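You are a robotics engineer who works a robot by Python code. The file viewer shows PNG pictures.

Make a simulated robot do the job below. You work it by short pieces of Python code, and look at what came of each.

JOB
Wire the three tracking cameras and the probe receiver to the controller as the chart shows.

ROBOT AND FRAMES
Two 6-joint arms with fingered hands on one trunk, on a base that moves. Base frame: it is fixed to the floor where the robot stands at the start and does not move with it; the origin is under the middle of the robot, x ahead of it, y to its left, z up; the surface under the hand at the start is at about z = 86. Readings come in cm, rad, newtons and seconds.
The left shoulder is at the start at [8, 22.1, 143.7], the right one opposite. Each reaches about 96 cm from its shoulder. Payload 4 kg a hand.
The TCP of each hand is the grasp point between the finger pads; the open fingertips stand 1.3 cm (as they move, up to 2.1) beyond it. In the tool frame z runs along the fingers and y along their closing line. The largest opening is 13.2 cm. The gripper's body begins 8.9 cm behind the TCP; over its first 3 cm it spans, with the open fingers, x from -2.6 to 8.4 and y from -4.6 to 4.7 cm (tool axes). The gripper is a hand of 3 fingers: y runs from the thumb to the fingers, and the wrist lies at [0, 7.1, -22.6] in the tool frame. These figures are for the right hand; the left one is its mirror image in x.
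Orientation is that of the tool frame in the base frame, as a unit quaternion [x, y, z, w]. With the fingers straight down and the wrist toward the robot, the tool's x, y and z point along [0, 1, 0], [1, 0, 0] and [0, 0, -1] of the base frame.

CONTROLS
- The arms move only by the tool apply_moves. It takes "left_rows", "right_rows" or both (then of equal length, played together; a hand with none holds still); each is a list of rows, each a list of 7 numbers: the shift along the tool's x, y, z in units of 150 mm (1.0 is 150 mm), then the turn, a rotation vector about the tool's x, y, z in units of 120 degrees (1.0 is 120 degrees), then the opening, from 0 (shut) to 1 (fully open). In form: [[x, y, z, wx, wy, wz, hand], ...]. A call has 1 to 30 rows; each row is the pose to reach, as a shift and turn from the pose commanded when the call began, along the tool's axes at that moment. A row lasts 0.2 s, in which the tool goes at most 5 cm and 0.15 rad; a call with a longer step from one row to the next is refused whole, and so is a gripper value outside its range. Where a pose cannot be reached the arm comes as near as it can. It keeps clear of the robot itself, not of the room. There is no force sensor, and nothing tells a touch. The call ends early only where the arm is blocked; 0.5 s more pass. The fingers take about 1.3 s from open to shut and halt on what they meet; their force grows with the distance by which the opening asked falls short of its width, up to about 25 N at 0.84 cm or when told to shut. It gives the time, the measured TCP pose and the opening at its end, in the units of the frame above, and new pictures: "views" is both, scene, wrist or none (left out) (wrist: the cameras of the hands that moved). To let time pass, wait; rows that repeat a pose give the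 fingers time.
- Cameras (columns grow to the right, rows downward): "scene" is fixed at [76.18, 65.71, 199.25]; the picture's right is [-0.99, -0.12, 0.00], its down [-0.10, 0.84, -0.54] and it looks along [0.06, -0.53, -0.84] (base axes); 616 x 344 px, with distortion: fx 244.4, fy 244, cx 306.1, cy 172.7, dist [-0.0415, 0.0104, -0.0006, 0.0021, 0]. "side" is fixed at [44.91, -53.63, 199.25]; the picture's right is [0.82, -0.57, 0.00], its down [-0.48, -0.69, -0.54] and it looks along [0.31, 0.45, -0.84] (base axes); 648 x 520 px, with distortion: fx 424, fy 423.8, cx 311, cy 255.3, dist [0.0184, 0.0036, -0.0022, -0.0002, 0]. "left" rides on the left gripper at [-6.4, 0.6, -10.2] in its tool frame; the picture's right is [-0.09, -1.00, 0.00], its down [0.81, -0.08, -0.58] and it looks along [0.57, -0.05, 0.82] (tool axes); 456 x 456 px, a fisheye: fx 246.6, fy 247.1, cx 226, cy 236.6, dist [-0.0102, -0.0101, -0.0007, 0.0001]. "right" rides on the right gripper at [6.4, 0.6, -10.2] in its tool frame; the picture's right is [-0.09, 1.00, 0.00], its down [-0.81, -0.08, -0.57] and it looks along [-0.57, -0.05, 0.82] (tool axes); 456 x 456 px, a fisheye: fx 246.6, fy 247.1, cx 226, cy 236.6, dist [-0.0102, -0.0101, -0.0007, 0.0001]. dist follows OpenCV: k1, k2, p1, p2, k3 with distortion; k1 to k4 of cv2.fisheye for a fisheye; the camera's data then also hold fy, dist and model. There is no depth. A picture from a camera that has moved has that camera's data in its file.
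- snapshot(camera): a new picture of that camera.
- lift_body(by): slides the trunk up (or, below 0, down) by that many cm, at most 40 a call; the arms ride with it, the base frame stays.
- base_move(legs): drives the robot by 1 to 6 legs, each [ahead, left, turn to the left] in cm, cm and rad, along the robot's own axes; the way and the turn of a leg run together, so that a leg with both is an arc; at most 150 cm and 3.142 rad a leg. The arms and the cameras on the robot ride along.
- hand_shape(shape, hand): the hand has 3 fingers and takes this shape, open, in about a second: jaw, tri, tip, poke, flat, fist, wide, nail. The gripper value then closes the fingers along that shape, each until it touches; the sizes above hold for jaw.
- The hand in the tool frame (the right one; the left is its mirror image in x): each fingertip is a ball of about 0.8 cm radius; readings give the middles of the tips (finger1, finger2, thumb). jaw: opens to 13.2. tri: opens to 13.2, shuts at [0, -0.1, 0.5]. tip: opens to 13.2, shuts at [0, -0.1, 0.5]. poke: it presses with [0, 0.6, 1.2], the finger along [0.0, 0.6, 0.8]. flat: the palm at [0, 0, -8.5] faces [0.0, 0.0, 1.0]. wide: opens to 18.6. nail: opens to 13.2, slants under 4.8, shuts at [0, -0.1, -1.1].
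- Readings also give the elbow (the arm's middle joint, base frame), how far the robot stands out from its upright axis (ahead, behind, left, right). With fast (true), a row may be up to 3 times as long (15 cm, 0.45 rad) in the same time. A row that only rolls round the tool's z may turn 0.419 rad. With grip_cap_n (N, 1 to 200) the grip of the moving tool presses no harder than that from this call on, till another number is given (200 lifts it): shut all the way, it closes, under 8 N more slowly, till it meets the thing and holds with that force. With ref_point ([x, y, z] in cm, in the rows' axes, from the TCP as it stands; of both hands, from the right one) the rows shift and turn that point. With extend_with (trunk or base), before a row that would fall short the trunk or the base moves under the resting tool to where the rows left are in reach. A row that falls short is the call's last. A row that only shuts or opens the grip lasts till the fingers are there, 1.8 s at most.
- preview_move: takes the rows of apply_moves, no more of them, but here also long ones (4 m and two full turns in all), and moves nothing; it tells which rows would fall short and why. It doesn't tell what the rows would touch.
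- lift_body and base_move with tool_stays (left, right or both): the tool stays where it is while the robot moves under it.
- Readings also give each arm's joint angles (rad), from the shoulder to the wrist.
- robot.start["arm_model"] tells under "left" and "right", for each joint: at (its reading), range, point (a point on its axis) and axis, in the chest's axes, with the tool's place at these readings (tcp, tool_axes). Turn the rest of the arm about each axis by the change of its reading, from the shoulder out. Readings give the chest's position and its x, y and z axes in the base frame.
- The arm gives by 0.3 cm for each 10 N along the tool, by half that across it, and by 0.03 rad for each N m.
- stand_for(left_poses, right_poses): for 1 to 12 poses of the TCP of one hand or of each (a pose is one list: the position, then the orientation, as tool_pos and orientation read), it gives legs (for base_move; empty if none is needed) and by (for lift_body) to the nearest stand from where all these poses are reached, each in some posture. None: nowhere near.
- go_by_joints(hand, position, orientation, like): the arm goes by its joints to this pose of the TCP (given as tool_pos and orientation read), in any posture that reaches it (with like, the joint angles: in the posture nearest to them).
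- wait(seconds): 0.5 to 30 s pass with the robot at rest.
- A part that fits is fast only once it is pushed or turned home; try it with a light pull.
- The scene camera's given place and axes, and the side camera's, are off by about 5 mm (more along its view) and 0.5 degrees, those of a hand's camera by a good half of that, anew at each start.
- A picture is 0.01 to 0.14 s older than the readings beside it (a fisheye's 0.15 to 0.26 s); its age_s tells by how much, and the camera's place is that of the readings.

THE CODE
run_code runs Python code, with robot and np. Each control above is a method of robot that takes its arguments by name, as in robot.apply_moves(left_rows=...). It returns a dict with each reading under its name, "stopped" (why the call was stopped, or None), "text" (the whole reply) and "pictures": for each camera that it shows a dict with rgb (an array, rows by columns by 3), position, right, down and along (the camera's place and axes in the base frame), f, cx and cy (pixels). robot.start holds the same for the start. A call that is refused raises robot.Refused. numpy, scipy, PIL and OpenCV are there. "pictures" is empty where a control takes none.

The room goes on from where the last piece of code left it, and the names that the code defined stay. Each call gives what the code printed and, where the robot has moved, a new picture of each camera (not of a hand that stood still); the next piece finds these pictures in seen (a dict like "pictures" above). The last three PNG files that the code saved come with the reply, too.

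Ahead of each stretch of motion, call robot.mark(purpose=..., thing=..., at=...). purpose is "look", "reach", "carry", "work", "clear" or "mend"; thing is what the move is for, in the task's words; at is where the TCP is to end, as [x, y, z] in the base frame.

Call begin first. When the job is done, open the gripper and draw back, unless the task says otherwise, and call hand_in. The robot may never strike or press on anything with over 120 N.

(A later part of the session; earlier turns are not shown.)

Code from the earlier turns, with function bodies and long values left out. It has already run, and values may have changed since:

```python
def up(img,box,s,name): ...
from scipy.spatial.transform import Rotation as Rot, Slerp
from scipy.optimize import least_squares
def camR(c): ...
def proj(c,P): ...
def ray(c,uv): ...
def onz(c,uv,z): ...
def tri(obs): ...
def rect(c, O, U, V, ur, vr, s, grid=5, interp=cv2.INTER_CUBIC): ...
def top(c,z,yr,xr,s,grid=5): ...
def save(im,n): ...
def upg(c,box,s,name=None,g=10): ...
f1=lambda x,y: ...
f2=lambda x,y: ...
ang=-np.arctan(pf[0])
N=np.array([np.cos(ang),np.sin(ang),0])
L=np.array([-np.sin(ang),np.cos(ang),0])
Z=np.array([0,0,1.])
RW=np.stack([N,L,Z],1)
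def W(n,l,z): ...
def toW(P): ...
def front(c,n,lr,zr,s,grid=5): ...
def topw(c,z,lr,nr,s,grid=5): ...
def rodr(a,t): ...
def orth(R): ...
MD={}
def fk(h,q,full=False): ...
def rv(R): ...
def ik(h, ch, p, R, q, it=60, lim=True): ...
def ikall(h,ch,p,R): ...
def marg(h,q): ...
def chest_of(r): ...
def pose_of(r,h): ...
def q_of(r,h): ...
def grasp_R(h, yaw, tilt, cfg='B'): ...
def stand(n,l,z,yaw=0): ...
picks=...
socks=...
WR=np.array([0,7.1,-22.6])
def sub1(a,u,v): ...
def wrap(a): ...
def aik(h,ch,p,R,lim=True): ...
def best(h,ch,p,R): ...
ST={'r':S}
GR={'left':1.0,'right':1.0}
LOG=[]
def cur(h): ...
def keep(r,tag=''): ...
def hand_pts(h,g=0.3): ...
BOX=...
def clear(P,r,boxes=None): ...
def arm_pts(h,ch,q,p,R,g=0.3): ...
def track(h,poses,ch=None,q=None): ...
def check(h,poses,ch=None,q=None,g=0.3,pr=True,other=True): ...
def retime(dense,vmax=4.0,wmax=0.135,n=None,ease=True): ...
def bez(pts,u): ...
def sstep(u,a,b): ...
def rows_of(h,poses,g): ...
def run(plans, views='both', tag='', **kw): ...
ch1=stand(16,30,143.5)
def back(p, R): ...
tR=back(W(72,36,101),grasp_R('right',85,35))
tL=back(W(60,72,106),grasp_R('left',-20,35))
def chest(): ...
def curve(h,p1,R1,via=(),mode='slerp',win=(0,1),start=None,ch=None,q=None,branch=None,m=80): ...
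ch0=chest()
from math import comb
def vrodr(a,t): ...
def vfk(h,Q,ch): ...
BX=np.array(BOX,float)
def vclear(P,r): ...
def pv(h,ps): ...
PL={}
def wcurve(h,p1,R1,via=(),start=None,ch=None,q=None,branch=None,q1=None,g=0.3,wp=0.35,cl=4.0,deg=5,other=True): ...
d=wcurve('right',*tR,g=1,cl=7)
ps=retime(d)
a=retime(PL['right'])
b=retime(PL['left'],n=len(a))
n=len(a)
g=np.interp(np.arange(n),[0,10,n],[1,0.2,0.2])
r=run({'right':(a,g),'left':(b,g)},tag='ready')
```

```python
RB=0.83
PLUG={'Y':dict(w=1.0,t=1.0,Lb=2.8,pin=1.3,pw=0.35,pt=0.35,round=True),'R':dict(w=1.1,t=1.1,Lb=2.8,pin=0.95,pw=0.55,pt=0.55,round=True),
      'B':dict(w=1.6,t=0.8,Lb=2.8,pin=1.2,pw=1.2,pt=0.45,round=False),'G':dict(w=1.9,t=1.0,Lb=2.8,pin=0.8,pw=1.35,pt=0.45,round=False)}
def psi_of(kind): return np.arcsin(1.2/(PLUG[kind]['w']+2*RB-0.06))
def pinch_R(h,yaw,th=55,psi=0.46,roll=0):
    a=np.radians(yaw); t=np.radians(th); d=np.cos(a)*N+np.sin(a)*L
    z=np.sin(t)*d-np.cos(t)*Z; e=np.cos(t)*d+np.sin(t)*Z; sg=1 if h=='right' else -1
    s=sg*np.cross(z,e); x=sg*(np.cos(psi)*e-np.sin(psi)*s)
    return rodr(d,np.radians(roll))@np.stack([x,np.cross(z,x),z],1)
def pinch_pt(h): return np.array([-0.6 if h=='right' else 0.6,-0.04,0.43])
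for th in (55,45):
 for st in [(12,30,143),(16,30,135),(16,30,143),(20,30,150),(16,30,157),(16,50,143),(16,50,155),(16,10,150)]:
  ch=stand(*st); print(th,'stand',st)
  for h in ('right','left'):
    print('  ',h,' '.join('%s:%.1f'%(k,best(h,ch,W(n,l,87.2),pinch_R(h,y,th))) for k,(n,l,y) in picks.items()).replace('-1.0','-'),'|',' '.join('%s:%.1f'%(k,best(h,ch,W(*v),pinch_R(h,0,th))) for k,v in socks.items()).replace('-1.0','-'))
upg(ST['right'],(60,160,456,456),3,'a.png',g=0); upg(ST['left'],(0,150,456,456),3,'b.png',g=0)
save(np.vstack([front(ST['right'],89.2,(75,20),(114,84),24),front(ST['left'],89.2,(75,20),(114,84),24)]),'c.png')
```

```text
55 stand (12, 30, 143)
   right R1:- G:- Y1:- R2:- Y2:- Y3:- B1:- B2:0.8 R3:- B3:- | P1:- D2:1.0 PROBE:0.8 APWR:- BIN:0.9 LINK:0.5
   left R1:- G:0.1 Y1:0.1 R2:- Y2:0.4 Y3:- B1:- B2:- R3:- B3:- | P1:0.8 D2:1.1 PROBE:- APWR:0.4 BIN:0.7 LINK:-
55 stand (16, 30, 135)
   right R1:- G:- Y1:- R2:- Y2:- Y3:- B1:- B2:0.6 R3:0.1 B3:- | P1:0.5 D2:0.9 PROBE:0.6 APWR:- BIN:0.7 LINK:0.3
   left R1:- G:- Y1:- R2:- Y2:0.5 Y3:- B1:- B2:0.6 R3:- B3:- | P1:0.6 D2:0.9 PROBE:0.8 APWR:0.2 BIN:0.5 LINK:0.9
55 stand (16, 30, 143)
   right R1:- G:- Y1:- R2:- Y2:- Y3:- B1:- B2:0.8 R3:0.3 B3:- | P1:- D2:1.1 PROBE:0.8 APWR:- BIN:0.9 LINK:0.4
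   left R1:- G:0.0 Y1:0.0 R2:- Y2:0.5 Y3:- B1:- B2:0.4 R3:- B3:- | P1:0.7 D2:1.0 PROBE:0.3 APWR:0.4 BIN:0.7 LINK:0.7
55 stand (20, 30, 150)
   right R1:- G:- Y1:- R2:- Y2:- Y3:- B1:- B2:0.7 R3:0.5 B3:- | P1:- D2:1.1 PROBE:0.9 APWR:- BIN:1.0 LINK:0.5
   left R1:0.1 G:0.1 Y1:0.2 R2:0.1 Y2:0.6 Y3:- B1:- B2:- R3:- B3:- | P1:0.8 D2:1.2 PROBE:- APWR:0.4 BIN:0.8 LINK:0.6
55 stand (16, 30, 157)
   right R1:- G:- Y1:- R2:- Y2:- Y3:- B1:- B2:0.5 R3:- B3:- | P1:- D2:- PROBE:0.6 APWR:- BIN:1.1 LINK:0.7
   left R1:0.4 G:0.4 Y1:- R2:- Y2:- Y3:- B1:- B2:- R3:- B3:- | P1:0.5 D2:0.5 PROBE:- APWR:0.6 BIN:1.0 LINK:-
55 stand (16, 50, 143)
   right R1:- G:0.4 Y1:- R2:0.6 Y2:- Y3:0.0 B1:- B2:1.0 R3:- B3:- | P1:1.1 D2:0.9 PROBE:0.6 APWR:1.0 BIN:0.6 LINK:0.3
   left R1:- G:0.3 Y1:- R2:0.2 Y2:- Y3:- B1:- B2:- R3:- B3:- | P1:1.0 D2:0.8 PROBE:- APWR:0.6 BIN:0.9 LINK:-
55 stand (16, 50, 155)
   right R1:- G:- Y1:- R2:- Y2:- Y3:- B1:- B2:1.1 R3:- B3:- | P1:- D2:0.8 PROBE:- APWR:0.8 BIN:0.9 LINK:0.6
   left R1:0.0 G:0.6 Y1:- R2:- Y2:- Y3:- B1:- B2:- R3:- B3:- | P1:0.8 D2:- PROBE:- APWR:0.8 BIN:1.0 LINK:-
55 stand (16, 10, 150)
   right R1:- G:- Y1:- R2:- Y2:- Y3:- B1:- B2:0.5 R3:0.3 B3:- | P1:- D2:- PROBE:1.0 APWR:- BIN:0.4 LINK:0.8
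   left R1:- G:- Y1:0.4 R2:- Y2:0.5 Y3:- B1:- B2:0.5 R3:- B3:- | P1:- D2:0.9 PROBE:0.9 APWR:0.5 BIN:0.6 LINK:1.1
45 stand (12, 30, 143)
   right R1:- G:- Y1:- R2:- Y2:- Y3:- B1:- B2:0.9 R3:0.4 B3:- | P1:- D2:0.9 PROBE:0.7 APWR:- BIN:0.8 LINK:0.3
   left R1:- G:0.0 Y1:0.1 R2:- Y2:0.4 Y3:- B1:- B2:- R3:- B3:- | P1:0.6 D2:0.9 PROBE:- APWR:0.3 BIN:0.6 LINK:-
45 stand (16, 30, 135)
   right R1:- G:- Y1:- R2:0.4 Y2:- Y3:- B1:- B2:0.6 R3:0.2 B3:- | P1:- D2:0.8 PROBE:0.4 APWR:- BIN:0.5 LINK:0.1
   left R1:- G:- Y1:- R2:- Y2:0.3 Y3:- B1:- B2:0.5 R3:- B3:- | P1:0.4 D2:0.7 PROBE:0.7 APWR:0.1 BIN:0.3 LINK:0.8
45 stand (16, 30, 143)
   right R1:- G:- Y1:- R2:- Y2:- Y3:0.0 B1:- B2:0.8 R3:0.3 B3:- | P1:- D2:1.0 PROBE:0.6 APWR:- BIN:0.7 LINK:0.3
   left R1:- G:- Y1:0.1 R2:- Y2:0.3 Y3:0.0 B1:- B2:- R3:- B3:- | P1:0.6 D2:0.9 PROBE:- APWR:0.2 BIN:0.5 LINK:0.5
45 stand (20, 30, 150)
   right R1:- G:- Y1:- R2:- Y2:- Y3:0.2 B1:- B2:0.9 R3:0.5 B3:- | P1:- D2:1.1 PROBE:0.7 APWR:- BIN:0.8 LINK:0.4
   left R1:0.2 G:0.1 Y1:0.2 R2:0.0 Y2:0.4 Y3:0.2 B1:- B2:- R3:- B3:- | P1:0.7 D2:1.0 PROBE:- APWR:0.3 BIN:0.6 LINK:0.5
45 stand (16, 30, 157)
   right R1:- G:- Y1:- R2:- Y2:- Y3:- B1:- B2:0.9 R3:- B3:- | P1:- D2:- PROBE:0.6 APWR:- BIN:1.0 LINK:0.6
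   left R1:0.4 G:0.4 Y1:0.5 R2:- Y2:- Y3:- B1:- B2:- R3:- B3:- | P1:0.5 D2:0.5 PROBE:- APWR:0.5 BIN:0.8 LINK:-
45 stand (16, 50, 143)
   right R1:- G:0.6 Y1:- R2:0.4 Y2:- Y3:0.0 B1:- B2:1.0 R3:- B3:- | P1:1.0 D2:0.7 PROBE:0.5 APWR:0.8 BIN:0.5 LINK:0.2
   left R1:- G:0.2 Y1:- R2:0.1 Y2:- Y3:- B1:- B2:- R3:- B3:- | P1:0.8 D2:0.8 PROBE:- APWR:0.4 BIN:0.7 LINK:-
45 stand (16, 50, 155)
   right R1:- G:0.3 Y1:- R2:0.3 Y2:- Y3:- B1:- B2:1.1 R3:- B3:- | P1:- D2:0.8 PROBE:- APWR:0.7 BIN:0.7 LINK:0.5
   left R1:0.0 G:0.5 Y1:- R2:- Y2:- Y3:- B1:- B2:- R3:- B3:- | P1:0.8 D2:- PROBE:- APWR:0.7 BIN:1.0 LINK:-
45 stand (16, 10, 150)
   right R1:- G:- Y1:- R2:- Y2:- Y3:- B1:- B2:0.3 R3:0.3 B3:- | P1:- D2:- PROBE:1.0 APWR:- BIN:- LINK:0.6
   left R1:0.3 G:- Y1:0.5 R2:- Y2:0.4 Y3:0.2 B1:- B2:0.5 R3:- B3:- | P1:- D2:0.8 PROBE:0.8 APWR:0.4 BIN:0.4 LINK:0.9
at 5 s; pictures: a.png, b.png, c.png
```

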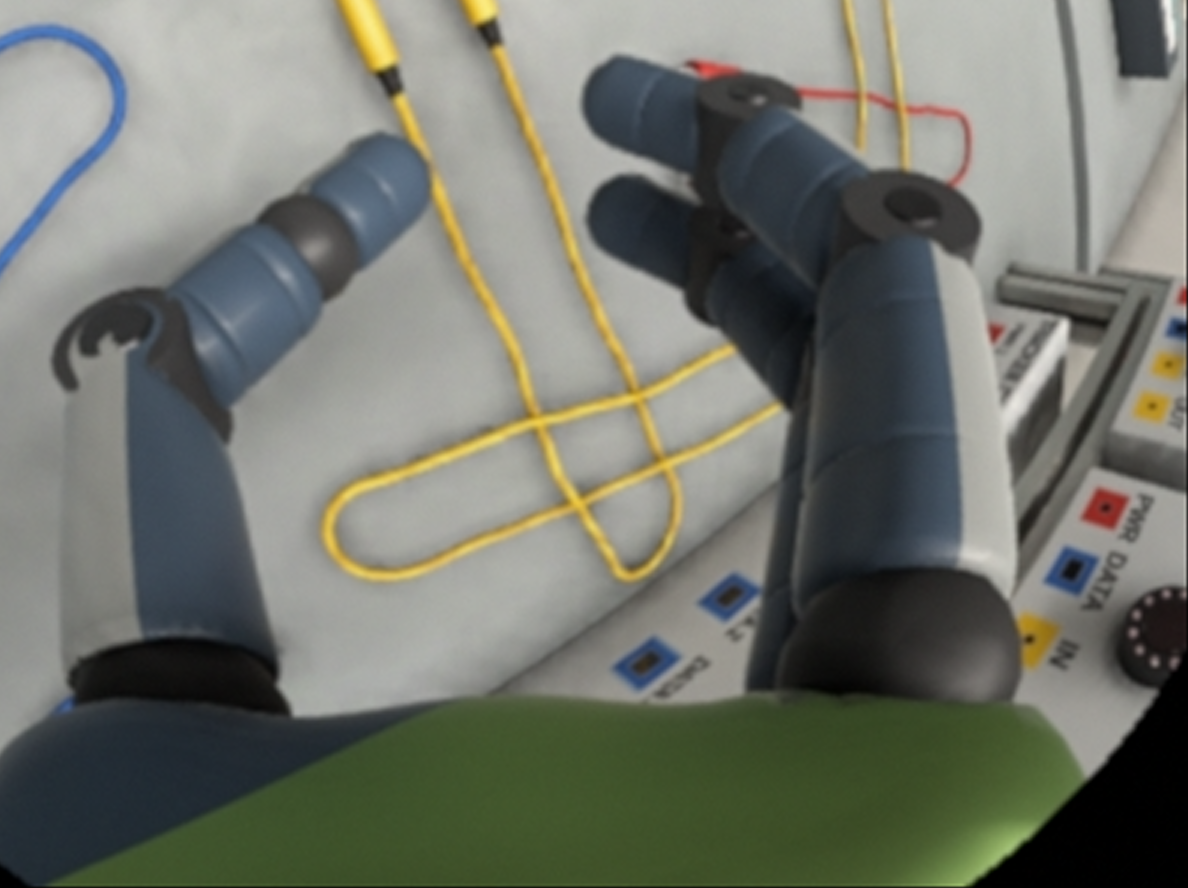

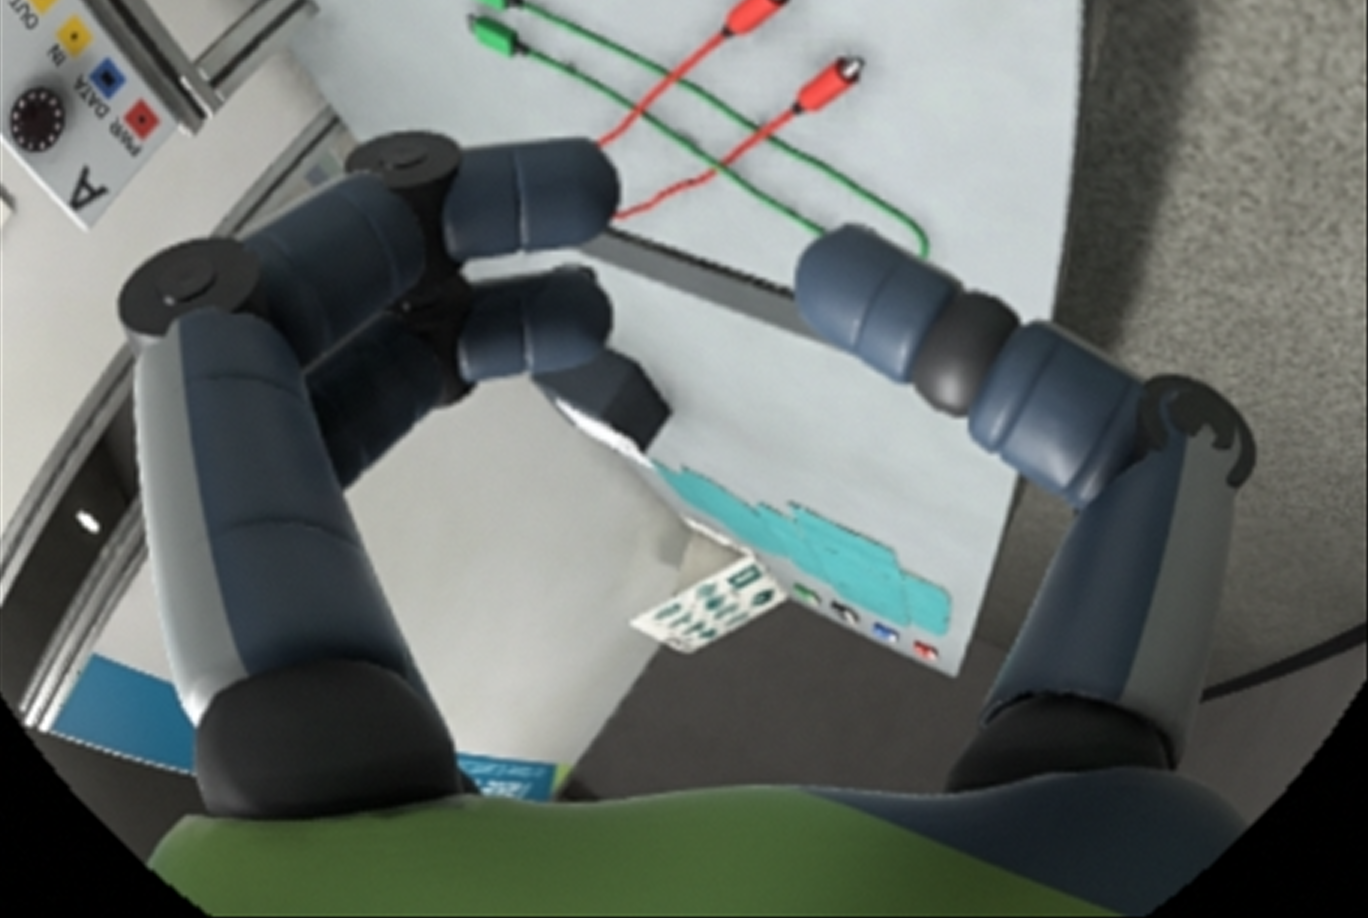

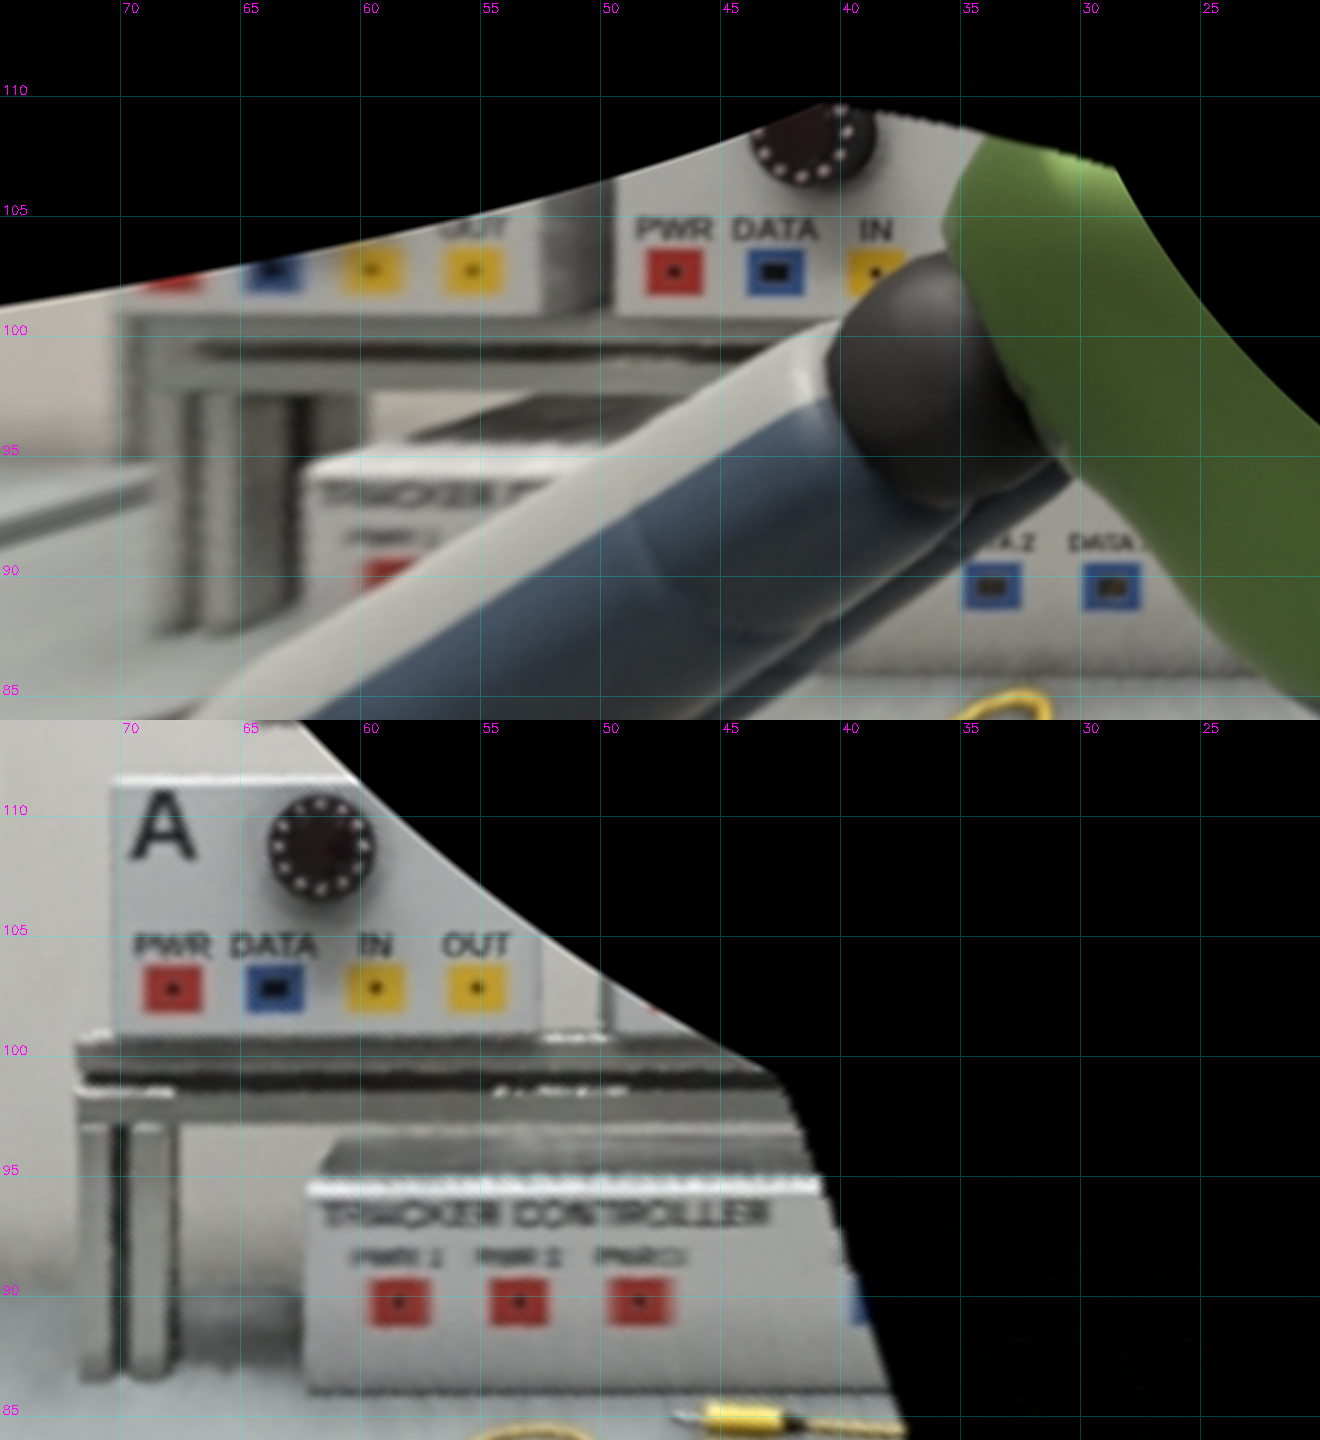

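```python
def cam_in_tool(c):
    p,R=c['tool']; d=dict(c); d['position']=R.T@(c['position']-p)
    for k in ('right','down','along'): d[k]=R.T@c[k]
    return d
def onx(c,uv,x):
    v=ray(c,uv); return c['position']+v*(x-c['position'][0])/v[0]
cr=cam_in_tool(ST['right']); cl_=cam_in_tool(ST['left'])
print(cr['position'],cr['along'],cl_['position'],cl_['along'])
f=lambda x,y:np.array([60+x/3,160+y/3])
for nm,uv,x in [('Ttip',(383,180),0),('TDIP',(308,245),0),('Tmid',(245,300),0),('TPIP',(125,360),0),('Tprox',(150,520),0),('TMCP',(175,690),0),('F1tip',(630,102),1.2),('F1DIP',(735,135),1.2),('F1DIPcap',(748,95),2.1),('F1PIP',(895,265),1.2),('F1PIPcap',(912,205),2.3),('F1MCP',(900,650),1.2),('F2tip',(630,215),-1.2)]:
    P=onx(cr,f(*uv),x); print(nm,P.round(2),'px/cm(3x)',round(3*246/np.linalg.norm(P-cr['position']),1))
print('tips proj',(proj(cr,ST['right']['tips'])-[60,160])*3)
f=lambda x,y:np.array([x/3,150+y/3])
for nm,uv,x in [('Ttip',(850,282),0),('TDIP',(965,352),0),('TPIP',(1185,450),0),('F1tip',(565,192),-1.2),('F1DIP',(420,205),-1.2),('F1PIP',(210,345),-1.2)]:
    P=onx(cl_,f(*uv),x); print('nail',nm,P.round(2),round(3*246/np.linalg.norm(P-cl_['position']),1))
print('tips proj',(proj(cl_,ST['left']['tips'])-[0,150])*3)
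```

```text
[ 6.17672008  0.43792707 -9.83221485] [-0.57258509 -0.05295948  0.81817443] [ -6.40458116   0.58029796 -10.0652419 ] [ 0.57348009 -0.05504896  0.81741914]
Ttip [ 0.   -2.07  0.7 ] px/cm(3x) 59.2
TDIP [ 0.   -3.02 -1.03] px/cm(3x) 65.3
Tmid [ 0.   -3.71 -2.25] px/cm(3x) 69.5
TPIP [ 0.   -5.25 -3.42] px/cm(3x) 69.9
Tprox [ 0.   -3.92 -5.96] px/cm(3x) 86.9
TMCP [ 0.   -3.09 -7.89] px/cm(3x) 100.1
F1tip [1.2  2.02 0.43] px/cm(3x) 64.1
F1DIP [ 1.2   3.35 -0.83] px/cm(3x) 69.0
F1DIPcap [ 2.1   3.31 -1.41] px/cm(3x) 75.4
F1PIP [ 1.2   4.43 -3.99] px/cm(3x) 85.3
F1PIPcap [ 2.3   4.17 -4.41] px/cm(3x) 96.6
F1MCP [ 1.2   2.82 -8.24] px/cm(3x) 128.5
F2tip [-1.2   2.09  0.85] px/cm(3x) 56.4
tips proj [[637.73591811 101.46126847]
 [634.11214718 228.44374284]
 [373.627997   192.31313664]]
nail Ttip [ 0.   -2.68 -1.19] 64.6
nail TDIP [ 0.   -4.15 -2.69] 68.0
nail TPIP [ 0.   -7.29 -4.7 ] 64.3
nail F1tip [-1.2   1.65 -1.22] 71.5
nail F1DIP [-1.2   3.58 -1.81] 72.3
nail F1PIP [-1.2   5.25 -4.93] 85.1
tips proj [[532.56261919 182.69461514]
 [541.78502844 313.7844603 ]
 [819.8235521  282.49219497]]
at 5 s; pictures: none, as the robot has not moved
```

```python
def hand_pts(h,g=0.2):
    s=1 if h=='right' else -1; w=0.86+g*6.6; d=w-2.15; P=[]
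    ch_=[(w,0.43,0.83),(3.4+d*.85,-1.0,0.85),(3.95+d*.65,-2.55,0.95),(4.5+d*.5,-4.1,1.1),(3.7+d*.25,-6.2,1.05),(2.9,-8.4,1.4)]
    for x in (1.2,-1.2): P+=[([x,y,z],r) for y,z,r in ch_]
    P+=[([0,y,z],r) for y,z,r in [(-w,0.43,0.83),(-3.1-d*.85,-1.25,0.85),(-4.2-d*.65,-2.5,1.0),(-5.3-d*.5,-3.7,1.1),(-4.2-d*.25,-6,1.05),(-3.1,-8.3,1.4)]]
    P+=[([0,-2.2,-11],2.7),([0,2.2,-11],2.7),([6.4*s,0.6,-10.8],2.1),([3.5*s,0.6,-11.3],2.1),([0,0.5,-14],4.0),([0,2.6,-17.2],4.2),([0,7.1,-22.6],6.0)]
    return np.array([p for p,r in P]),np.array([r for p,r in P])
BOX=[((89.2,102,),(-0.5,62.3),(86,94.4)),((89.2,98),(10.3,70.5),(100.7,111.4)),((89.2,98),(-4.8,5.3),(100.7,108)),((91.5,95.5),(-8,74),(86,101)),
     ((87.5,90),(17,21.6),(106.3,111)),((87.5,90),(38.2,42.8),(106.3,111)),((87.5,90),(59.3,63.9),(106.3,111)),((108,120),(-100,200),(0,250)),((36.3,110),(-160,220),(80,86))]
BX=np.array(BOX,float)
def pinch_pose(h,P,yaw,th=55,psi=0.46,roll=0):
    R=pinch_R(h,yaw,th,psi,roll); return P-R@pinch_pt(h),R
picks={'R1':(45.5,72,-145),'G':(66,71,-26),'Y1':(59.5,56,175),'R2':(70,42,-105),'Y2':(81,44,85),'Y3':(63,30,182),'B1':(77,12,110),'B2':(67,-4,-70),'R3':(62,-15,180),'B3':(93,-16,15)}
for k,(n,l,y) in picks.items():
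  for h in ('right','left'):
    p,R=pinch_pose(h,W(n,l,86.83),y); hp,hr=hand_pts(h,0.1); c=clear(hp@R.T+p,hr,BOX[:-1]); res=[]
    for n0 in (0,6,12,18):
     for l0 in range(-10,80,8):
      for z0 in (128,136,143,150,157):
        m=best(h,stand(n0,l0,z0),p,R)
        if m>0.1: res.append((n0,l0,z0,round(m,2)))
    d={}
    for n0,l0,z0,m in res:
        if m>d.get(l0,(0,))[0]: d[l0]=(float(m),n0,z0)
    print(k,h,'clear',c[0],'wrist',toW(p+R@WR).round(0),dict(sorted(d.items())))
```

```text
R1 right clear 31.2 wrist [ 56.  87. 103.] {70: (0.19, 12, 150), 78: (0.31, 12, 157)}
R1 left clear 21.2 wrist [ 63.  77. 103.] {6: (0.24, 18, 136), 14: (0.32, 12, 143), 22: (0.37, 12, 150), 30: (0.36, 18, 157), 38: (0.31, 12, 157), 46: (0.19, 12, 157), 54: (0.12, 12, 157), 62: (0.11, 12, 157), 70: (0.17, 12, 157), 78: (0.15, 6, 150)}
G right clear 22.7 wrist [ 48.  73. 103.] {38: (0.49, 12, 128), 46: (0.74, 0, 128), 54: (0.91, 0, 128), 62: (0.99, 0, 136), 70: (1.14, 0, 143), 78: (1.2, 6, 150)}
G left clear 22.6 wrist [ 54.  84. 103.] {14: (0.18, 12, 143), 22: (0.29, 12, 150), 30: (0.45, 12, 157), 38: (0.51, 0, 150), 46: (0.65, 6, 157), 54: (0.75, 6, 157), 62: (0.89, 6, 157), 70: (1.03, 12, 157), 78: (1.11, 18, 157)}
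Y1 right clear 5.3 wrist [ 77.  61. 103.] {70: (0.12, 18, 150), 78: (0.14, 18, 150)}
Y1 left clear 7.5 wrist [ 76.  48. 103.] {-10: (0.56, 18, 136), -2: (0.55, 18, 143), 6: (0.39, 18, 143), 14: (0.44, 18, 150), 22: (0.32, 18, 150), 30: (0.22, 18, 150), 38: (0.17, 18, 150), 46: (0.2, 18, 150)}
R2 right clear 11.9 wrist [ 68.  60. 103.] {30: (0.33, 18, 128), 38: (0.39, 18, 136), 46: (0.52, 18, 143), 54: (0.59, 18, 150), 62: (0.59, 18, 150), 70: (0.66, 18, 157), 78: (0.71, 18, 157)}
R2 left clear 2.4 wrist [ 80.  57. 103.] {}
Y2 right clear -2.4 wrist [ 86.  27. 103.] {22: (0.18, 18, 128), 30: (0.23, 18, 136)}
Y2 left clear 2.8 wrist [ 73.  28. 103.] {-10: (0.97, 18, 136), -2: (0.83, 12, 128), 6: (0.73, 18, 128), 14: (0.59, 18, 128), 22: (0.59, 18, 150), 30: (0.52, 18, 143), 38: (0.59, 18, 143), 46: (0.56, 18, 136)}
Y3 right clear 2.7 wrist [ 80.  37. 103.] {54: (0.33, 18, 150), 62: (0.39, 18, 150), 70: (0.24, 18, 143), 78: (0.38, 18, 143)}
Y3 left clear 2.7 wrist [ 80.  24. 103.] {-10: (0.22, 18, 143), -2: (0.22, 18, 150), 6: (0.27, 18, 150)}
B1 right clear -5.3 wrist [ 88.  -2. 103.] {}
B1 left clear 4.1 wrist [ 77.  -6. 103.] {-10: (0.56, 18, 143), -2: (0.58, 18, 143), 6: (0.49, 12, 128), 14: (0.37, 18, 128)}
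B2 right clear 18.2 wrist [ 56.  10. 103.] {-10: (0.62, 18, 150), -2: (0.61, 18, 157), 6: (0.68, 12, 157), 14: (0.65, 12, 157), 22: (0.78, 0, 128), 30: (0.88, 6, 136), 38: (1.06, 0, 136), 46: (1.2, 12, 150), 54: (1.24, 6, 143), 62: (1.17, 12, 143), 70: (1.05, 12, 136), 78: (0.92, 12, 136)}
B2 left clear 15.0 wrist [ 67.  14. 103.] {-10: (0.37, 6, 150), -2: (0.48, 18, 157), 6: (0.62, 18, 157), 14: (0.61, 12, 150), 22: (0.7, 18, 150), 30: (0.72, 18, 143), 38: (0.62, 18, 136)}
R3 right clear 5.2 wrist [ 79.  -9. 103.] {6: (0.25, 18, 150), 14: (0.3, 18, 150), 22: (0.42, 18, 150), 30: (0.29, 18, 143), 38: (0.47, 18, 143), 46: (0.45, 18, 136), 54: (0.43, 18, 128)}
R3 left clear 12.4 wrist [ 79. -21. 103.] {}
B3 right clear 4.8 wrist [ 78. -26. 103.] {-10: (0.91, 18, 143), -2: (0.79, 18, 143), 6: (0.7, 18, 143), 14: (0.63, 18, 143), 22: (0.48, 18, 143), 30: (0.45, 18, 136), 38: (0.23, 18, 128)}
B3 left clear 4.3 wrist [ 75. -14. 103.] {-10: (1.05, 18, 136), -2: (1.04, 18, 128), 6: (0.66, 18, 128)}
at 5 s; pictures: none, as the robot has not moved
```

```python
m=MD['right']; print('bend at start',sub1(m['ax'][2],m['pt'][2]-m['pt'][1],m['w0']-m['pt'][2]),'reading',m['q0'][2])
c=keep(robot.snapshot(camera='right'),'ready2')['pictures']['right']; print(cam_in_tool(c)['position'],ST['r']['right_tool_pos'],ST['r']['right_joint angles'])
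ch0=chest(); ch1=(W(18,30,143.5)+RW@np.array([0.9,0,-0.38]),RW)
tR=back(*pinch_pose('right',W(66,2,99),-45)); tL=back(*pinch_pose('left',W(70,46,98),60))
for h,t in (('right',tR),('left',tL)):
    print(h,toW(t[0]).round(1),q_of(ST['r'],h),[x.round(2) for x in aik(h,ch0,*t)])
for h,P,y in [('left',W(81,44,86.83),85),('left',W(87,17.3,89.9),0),('left',W(87,17.3,103),0),('right',W(69,-4,86.83),-70),('right',W(87,38.6,90),0)]:
    print(h,[x.round(2) for x in aik(h,ch1,*pinch_pose(h,P,y))])
```

```text
bend at start -0.07589943043256027 reading 0.13404
Traceback (most recent call last):
  File "code18", line 3, in <module>
    c=keep(robot.snapshot(camera='right'),'ready2')['pictures']['right']; print(cam_in_tool(c)['position'],ST['r']['right_tool_pos'],ST['r']['right_joint angles'])
      ~~~~^^^^^^^^^^^^^^^^^^^^^^^^^^^^^^^^^^^^^^^^^
  File "code9", line 8, in keep
    if k in('left','right'): c['tool']=pose_of(r,k); c['tips']=np.array(r[k+'_fingertips']); c['tag']=tag
                                       ~~~~~~~^^^^^
  File "code6", line 44, in pose_of
    def pose_of(r,h): return np.array(r[h+'_tool_pos'],float),Rot.from_quat(r[h+'_orientation']).as_matrix()
                                      ~^^^^^^^^^^^^^^^
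KeyError: 'right_tool_pos'
at 5 s; pictures: none, as the robot has not moved
```

```python
print(ST['r'].keys()); sn=ST['r']; ST['r']=r
def keep(r,tag=''):
    if 'left_tool_pos' in r: ST['r']={**ST['r'],**r}
    for k,c in r.get('pictures',{}).items():
        if k in('left','right'): c['tool']=pose_of(ST['r'],k); c['tips']=np.array(ST['r'][k+'_fingertips']); c['tag']=tag
        c['name']=k; LOG.append(c); ST[k]=c
    if r.get('stopped'): print('STOPPED:',r['stopped'])
    return r
def snap(h,tag=''): return keep(robot.snapshot(camera=h),tag)['pictures'][h]
c=keep(sn,'ready2')['pictures']['right']; print(cam_in_tool(c)['position'],c['position'],cr['position'])
ch0=chest(); ch1=(W(18,30,143.5)+RW@np.array([0.9,0,-0.38]),RW)
tR=back(*pinch_pose('right',W(66,2,99),-45)); tL=back(*pinch_pose('left',W(70,46,98),60))
for h,t in (('right',tR),('left',tL)):
    print(h,toW(t[0]).round(1),q_of(ST['r'],h),[x.round(2) for x in aik(h,ch0,*t)])
for h,P,y in [('left',W(81,44,86.83),85),('left',W(87,17.3,89.9),0),('left',W(87,17.3,103),0),('right',W(69,-4,86.83),-70),('right',W(87,38.6,90),0)]:
    print(h,[x.round(2) for x in aik(h,ch1,*pinch_pose(h,P,y))])
```

```text
dict_keys(['stopped', 'text', 'taken', 'pictures'])
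[ 6.17672008  0.43792707 -9.83221485] [ 65.63  -5.64 108.17] [ 6.17672008  0.43792707 -9.83221485]
right [55.  -7.5 99.6] [-0.157  1.216  0.021  0.105 -1.607 -1.044] [array([-0.07, -0.37,  2.29,  0.03, -1.1 ,  1.66])]
left [42.1 34.5 98.6] [ 0.393  0.253  1.831 -0.339 -1.758 -1.07 ] [array([-0.53, -0.07,  2.  ,  2.63,  1.27, -0.78]), array([-0.53, -0.07,  2.  , -0.51, -1.27,  2.36])]
left [array([-0.47,  0.44,  1.01,  2.34,  1.12, -0.14]), array([-0.47,  0.44,  1.01, -0.8 , -1.12,  3.  ])]
left [array([-0.58,  0.4 ,  1.16, -2.81,  0.78, -1.9 ]), array([-0.58,  0.4 ,  1.16,  0.33, -0.78,  1.24])]
left [array([-0.58,  0.43,  1.5 ,  0.26, -1.14,  1.37])]
right [array([-0.06, -0.19,  1.79,  2.76,  0.85, -0.92]), array([-0.06, -0.19,  1.79, -0.38, -0.85,  2.22])]
right [array([-0.51,  0.34,  1.26, -2.76,  0.84, -1.97]), array([-0.51,  0.34,  1.26,  0.38, -0.84,  1.17])]
at 5 s; pictures: none, as the robot has not moved
```

```python
def standc(n,l,z,yaw=0):
    R=RW@rodr(Z,np.radians(yaw)); return (W(n,l,z)+R@np.array([0.9,0,-0.38]),R)
def neg(h,ch,p,R):
    qs=[x for x in aik(h,ch,p,R,False) if x[4]<0]
    return qs[0] if qs else None
for st in [(18,30,143),(18,30,150),(18,30,135),(18,36,143),(22,36,150),(22,30,150),(18,22,143),(22,22,150),(22,14,150)]:
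    ch=standc(*st); out=[]
    for nm,h,P,y in [('Y2','left',W(81,44,86.83),85),('SY','left',W(87,17.3,89.9),0),('CIN','left',W(87,17.3,103),0),('B2','right',W(69,-4,86.83),-70),('D1','right',W(87,38.6,90),0),('B3','right',W(93,-16,86.83),15),('B1','left',W(77,12,86.83),110),('R3','right',W(62,-15,86.83),180),('P3','right',W(87,48.5,90),0)]:
        q=neg(h,ch,*pinch_pose(h,P,y)); out.append(nm+':'+('-' if q is None else '%.2f(%.2f)'%(marg(h,q),q[5])))
    print(st,*out)
for nm,cc in (('read',cr),('nominal',{**cr,'position':np.array([6.4,0.6,-10.2])}),('start',{**cr,'position':np.array([6.45,0.57,-10.05])})):
    print(nm,((proj(cc,ST['right']['tips'])-[60,160])*3).round(0).tolist())
```

```text
(18, 30, 143) Y2:0.02(2.98) SY:1.14(1.25) CIN:0.86(1.37) B2:0.76(2.21) D1:1.15(1.18) B3:- B1:- R3:0.27(-2.66) P3:0.96(1.34)
(18, 30, 150) Y2:-0.04(-3.04) SY:0.85(1.10) CIN:1.04(1.31) B2:0.67(2.33) D1:0.97(1.04) B3:- B1:- R3:0.26(-2.38) P3:0.56(1.17)
(18, 30, 135) Y2:0.20(2.80) SY:0.99(1.33) CIN:0.66(1.42) B2:0.54(2.12) D1:0.94(1.27) B3:0.38(-0.06) B1:- R3:0.09(-2.85) P3:1.06(1.42)
(18, 36, 143) Y2:-0.11(3.11) SY:0.95(1.34) CIN:0.93(1.45) B2:0.77(1.96) D1:1.08(1.07) B3:- B1:- R3:0.32(-2.68) P3:1.15(1.25)
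(22, 36, 150) Y2:0.04(-2.97) SY:0.82(1.34) CIN:1.07(1.47) B2:0.90(2.01) D1:1.25(1.00) B3:- B1:- R3:0.44(-2.56) P3:1.04(1.22)
(22, 30, 150) Y2:-0.11(-3.12) SY:1.03(1.22) CIN:1.01(1.38) B2:0.65(2.35) D1:1.14(1.14) B3:- B1:- R3:0.42(-2.55) P3:0.82(1.34)
(18, 22, 143) Y2:0.18(2.83) SY:1.11(1.10) CIN:0.77(1.26) B2:0.51(2.49) D1:1.02(1.31) B3:0.57(-0.10) B1:- R3:0.14(-2.58) P3:0.50(1.44)
(22, 22, 150) Y2:0.00(3.00) SY:1.22(1.04) CIN:0.91(1.24) B2:0.31(2.69) D1:0.90(1.31) B3:0.36(-0.31) B1:- R3:0.28(-2.47) P3:-
(22, 14, 150) Y2:0.17(2.83) SY:1.17(0.85) CIN:0.81(1.08) B2:0.10(2.90) D1:0.40(1.41) B3:0.70(-0.09) B1:- R3:0.17(-2.36) P3:-
read [[638.0, 101.0], [634.0, 228.0], [374.0, 192.0]]
nominal [[624.0, 105.0], [622.0, 228.0], [370.0, 193.0]]
start [[627.0, 112.0], [625.0, 235.0], [371.0, 200.0]]
at 5 s; pictures: none, as the robot has not moved
```

```python
ch0=chest(); ch1=standc(18,28,136.3)
tR=back(*pinch_pose('right',W(64,-2,97),-45)); tL=back(*pinch_pose('left',W(70,44,97),65))
qR=neg('right',ch0,*tR); qL=neg('left',ch0,*tL); print(qR,qL,toW(tR[0]),toW(tL[0]))
def q7(q): return [float(x) for x in (q[0],q[1],0,q[2],q[3],q[4],q[5])]
robot.mark(purpose='reach',thing='blue data lead',at=tR[0].round(1).tolist())
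r=keep(robot.go_by_joints(hand='right',position=tR[0].tolist(),orientation=Rot.from_matrix(tR[1]).as_quat().tolist(),like=q7(qR)))
print(r['right_tool_pos'],r['right_joint angles'],r['time_s'])
d=wcurve('left',*tL,q1=qL,g=0.5); psL=retime(d); check('left',psL[:80]); pv('left',psL)
```

```text
[ 0.01405382 -0.37689702  2.45923985  0.09342083 -1.25868399  1.58143067] [-0.53980953  0.02865909  2.08704939 -0.54858074 -1.4738567   2.34299729] [ 53.88077299 -10.0530814  104.81185746] [ 42.12188217  34.50625928 104.75472091]
[45.93, -29.82, 104.73] [0.023, -0.379, 0.0, 2.445, 0.106, -1.241, 1.569] 10.8
left {'n': 23, 'marg': np.float64(0.21), 'at': 4, 'jstep': np.float64(0.18), 'clear': (12.2, 8, 15), 'cat': 8, 'other': np.float64(15.8), 'qend': [-0.54, 0.03, 2.08, -0.55, -1.47, 2.35]}
preview: every row is in reach
at 11 s; pictures: scene, right, side
```

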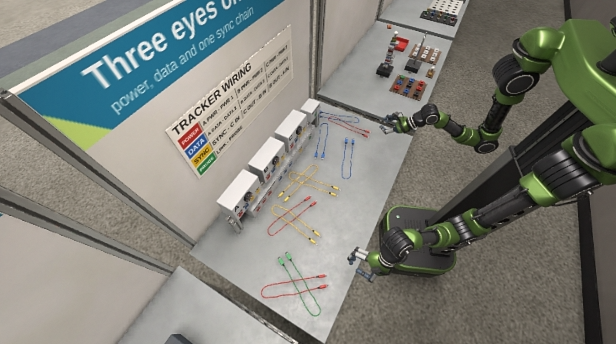

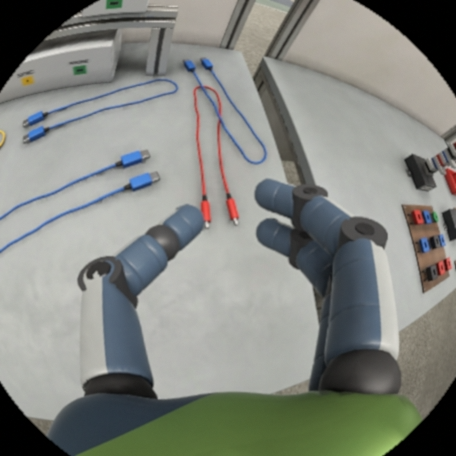

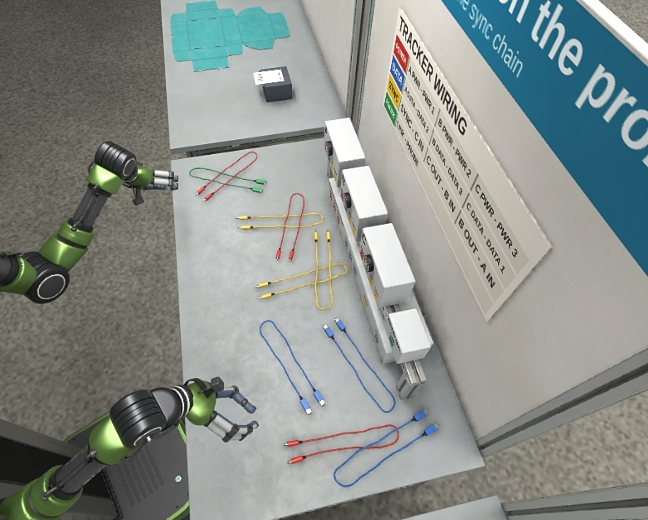

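```python
def take(tag=''):
    for k,c in seen.items():
        if k in ('left','right'): c['tool']=cur(k); c['tips']=np.array(ST['r'][k+'_fingertips']); c['tag']=tag
        c['name']=k; ST[k]=c
        if not any(c is x for x in LOG): LOG.append(c)
take('park'); CLEAN={k:seen[k] for k in seen}; print(cam_in_tool(ST['right'])['position'])
robot.mark(purpose='reach',thing='yellow sync lead',at=(pinch_pose('left',W(70,44,97),65)[0]).round(1).tolist())
r=keep(robot.hand_shape(shape='tip',hand='left')); GR['left']=1
psL=retime(wcurve('left',*tL,q1=qL,g=0.5)); n=len(psL)
run({'left':(psL,np.interp(np.arange(n),[0,10,n],[1,0.12,0.12]))},tag='pre'); print(cam_in_tool(ST['left'])['position'])
def drive(n,l,yaw=0,**kw):
    x,y,hd=ST['r']['robot x, y, heading']; tgt=W(n,l,0)[:2]; th=wrap(ang+np.radians(yaw)-hd)
    d=rodr(Z,-hd-th/2)[:2,:2]@(tgt-[x,y])/np.sinc(th/2/np.pi)
    r=keep(robot.base_move(legs=[[float(d[0]),float(d[1]),float(th)]],**kw))
    x,y,hd=r['robot x, y, heading']; print('base W',toW([x,y,0]).round(2),np.degrees(hd-ang).round(2),r['time_s']); return r
r=drive(18,28); print(r['text'])
```

```text
[  6.26862327   0.51315191 -10.07414202]
left at W [ 42.13  34.57 104.72] err [ 0.01  0.07 -0.03] [-0.1 -0.  -0.3] open 1.49 t 17.6
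[ -6.29942035   0.51859677 -10.05171432]
base W [17.87 28.52  0.  ] -0.41 20.7
time_s: 20.7
left_tool_pos: [81.71, 14.19, 104.64]
left_orientation: [-0.122, 0.879, 0.26, 0.38]
left_opening: 1.49
left_shape: tip
left_fingertips: [[-1.24, 1.56, 0.46], [1.19, 1.53, 0.48], [0.05, -1.67, 0.42]]
left_joint angles: [-0.532, 0.024, 0.0, 2.075, -0.541, -1.454, 2.342]
left_elbow: [46.13, 32.79, 106.39]
right_tool_pos: [58.54, -25.69, 104.8]
right_orientation: [0.832, -0.31, 0.315, 0.336]
right_opening: 2.57
right_shape: tip
right_fingertips: [[1.21, 2.14, 0.41], [-1.2, 2.1, 0.44], [-0.05, -2.2, 0.41]]
right_joint angles: [0.023, -0.377, 0.0, 2.443, 0.105, -1.241, 1.569]
right_elbow: [16.99, -0.08, 107.29]
trunk travel left (down, up): [-69.0, 15.0]
robot x, y, heading: [27.37, 19.59, -0.397]
stands out: [55.8, 29.0, 31.8, 33.5]
chest position: [27.58, 19.36, 143.76]
chest axes: [[0.9239, -0.3826, -0.0008], [0.3826, 0.9239, 0.0006], [0.0005, -0.0009, 1.0]]
at 21 s; pictures: scene, right, left, side
```

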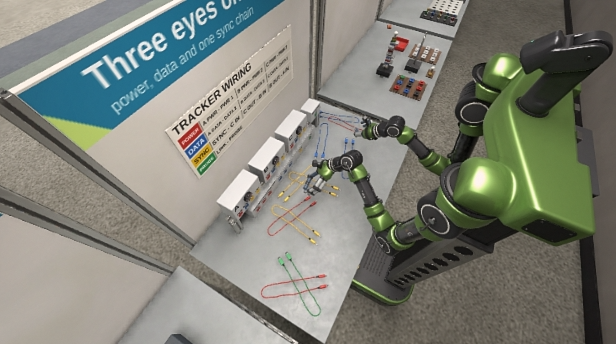

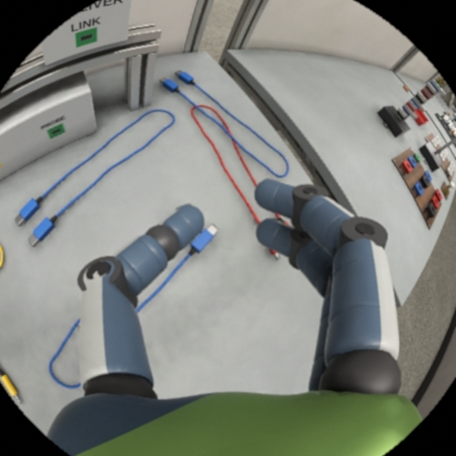

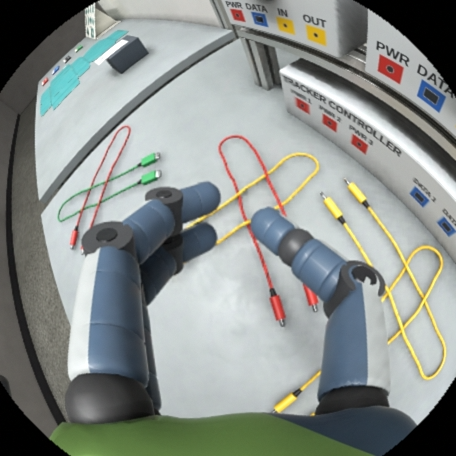

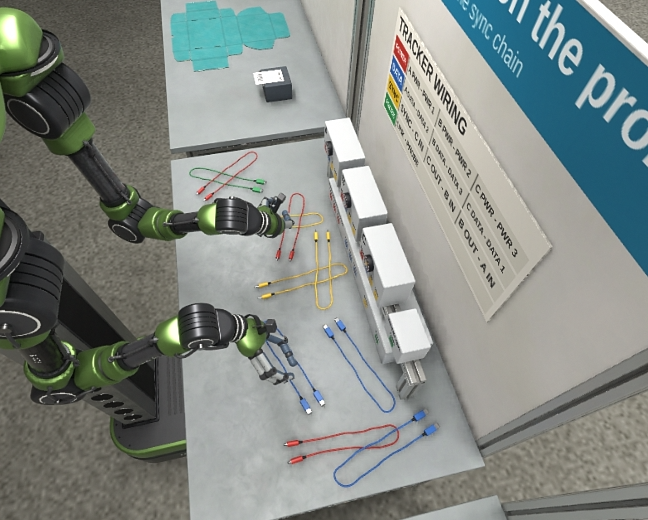

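```python
take('drove')
r=keep(robot.lift_body(by=-7.5)); print(r['time_s'],r['chest position'])
snap('left','low'); snap('right','low')
SK={'P1':(58.5,89.7,'R'),'P2':(53.45,89.7,'R'),'P3':(48.4,89.7,'R'),'D1':(38.6,89.7,'B'),'D2':(33.6,89.7,'B'),'D3':(28.6,89.7,'B'),'SYNC':(17.3,89.7,'Y'),'PROBE':(6.2,89.7,'G'),'LINK':(0.2,102.75,'G')}
for nm,l0 in (('A',67.9),('B',46.85),('C',25.8)):
    for i,(s,k) in enumerate((('PWR','R'),('DATA','B'),('IN','Y'),('OUT','Y'))): SK[nm+s]=(l0-4.2*i,102.75,k)
HC=[c for c in LOG if c['name'] in('left','right')]
u=[]
for c in HC:
    if not any(c['name']==d['name'] and np.allclose(c['position'],d['position']) for d in u): u.append(c)
HC=u
for i,c in enumerate(HC):
    t=cam_in_tool(c); print(i,c['name'],c['tag'],t['position'].round(2),t['along'].round(4),t['right'].round(4))
ims=[front(c,89.2,(74,-8),(108,85),9) for c in HC]
if len(ims)%2: ims.append(ims[0]*0)
save(np.vstack([np.hstack(ims[i:i+2]) for i in range(0,len(ims),2)]),'a.png')
```

```text
22.2 [27.69, 19.31, 136.17]
0 right start [  6.44   0.56 -10.06] [-0.572  -0.054   0.8184] [-0.0911  0.9958  0.0021]
1 left start [-6.28  0.48 -9.97] [ 0.5744 -0.0549  0.8167] [-9.450e-02 -9.956e-01 -5.000e-04]
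2 right ready [ 6.18  0.44 -9.83] [-0.5726 -0.053   0.8182] [-9.230e-02  9.958e-01 -1.000e-04]
3 left ready [ -6.4    0.58 -10.07] [ 0.5735 -0.055   0.8174] [-0.0924 -0.9957 -0.0024]
4 right park [  6.27   0.51 -10.07] [-0.5732 -0.0539  0.8177] [-0.0899  0.996   0.0025]
5 left park [ -6.4    0.58 -10.07] [ 0.5737 -0.055   0.8172] [-0.0922 -0.9957 -0.0024]
6 left pre [ -6.3    0.52 -10.05] [ 0.5743 -0.0516  0.817 ] [-0.0915 -0.9957  0.0016]
7 right drove [ 6.18  0.59 -9.96] [-0.5724 -0.0548  0.8181] [-9.430e-02  9.955e-01  8.000e-04]
8 left drove [-6.38  0.79 -9.9 ] [ 0.573  -0.052   0.8179] [-9.120e-02 -9.958e-01  6.000e-04]
9 left low [ -6.35   0.57 -10.03] [ 0.5723 -0.0523  0.8184] [-9.120e-02 -9.958e-01  1.000e-04]
10 right low [  6.33   0.81 -10.11] [-0.5726 -0.0541  0.8181] [-9.380e-02  9.956e-01  3.000e-04]
at 22 s; pictures: scene, right, left, side, a.png
```

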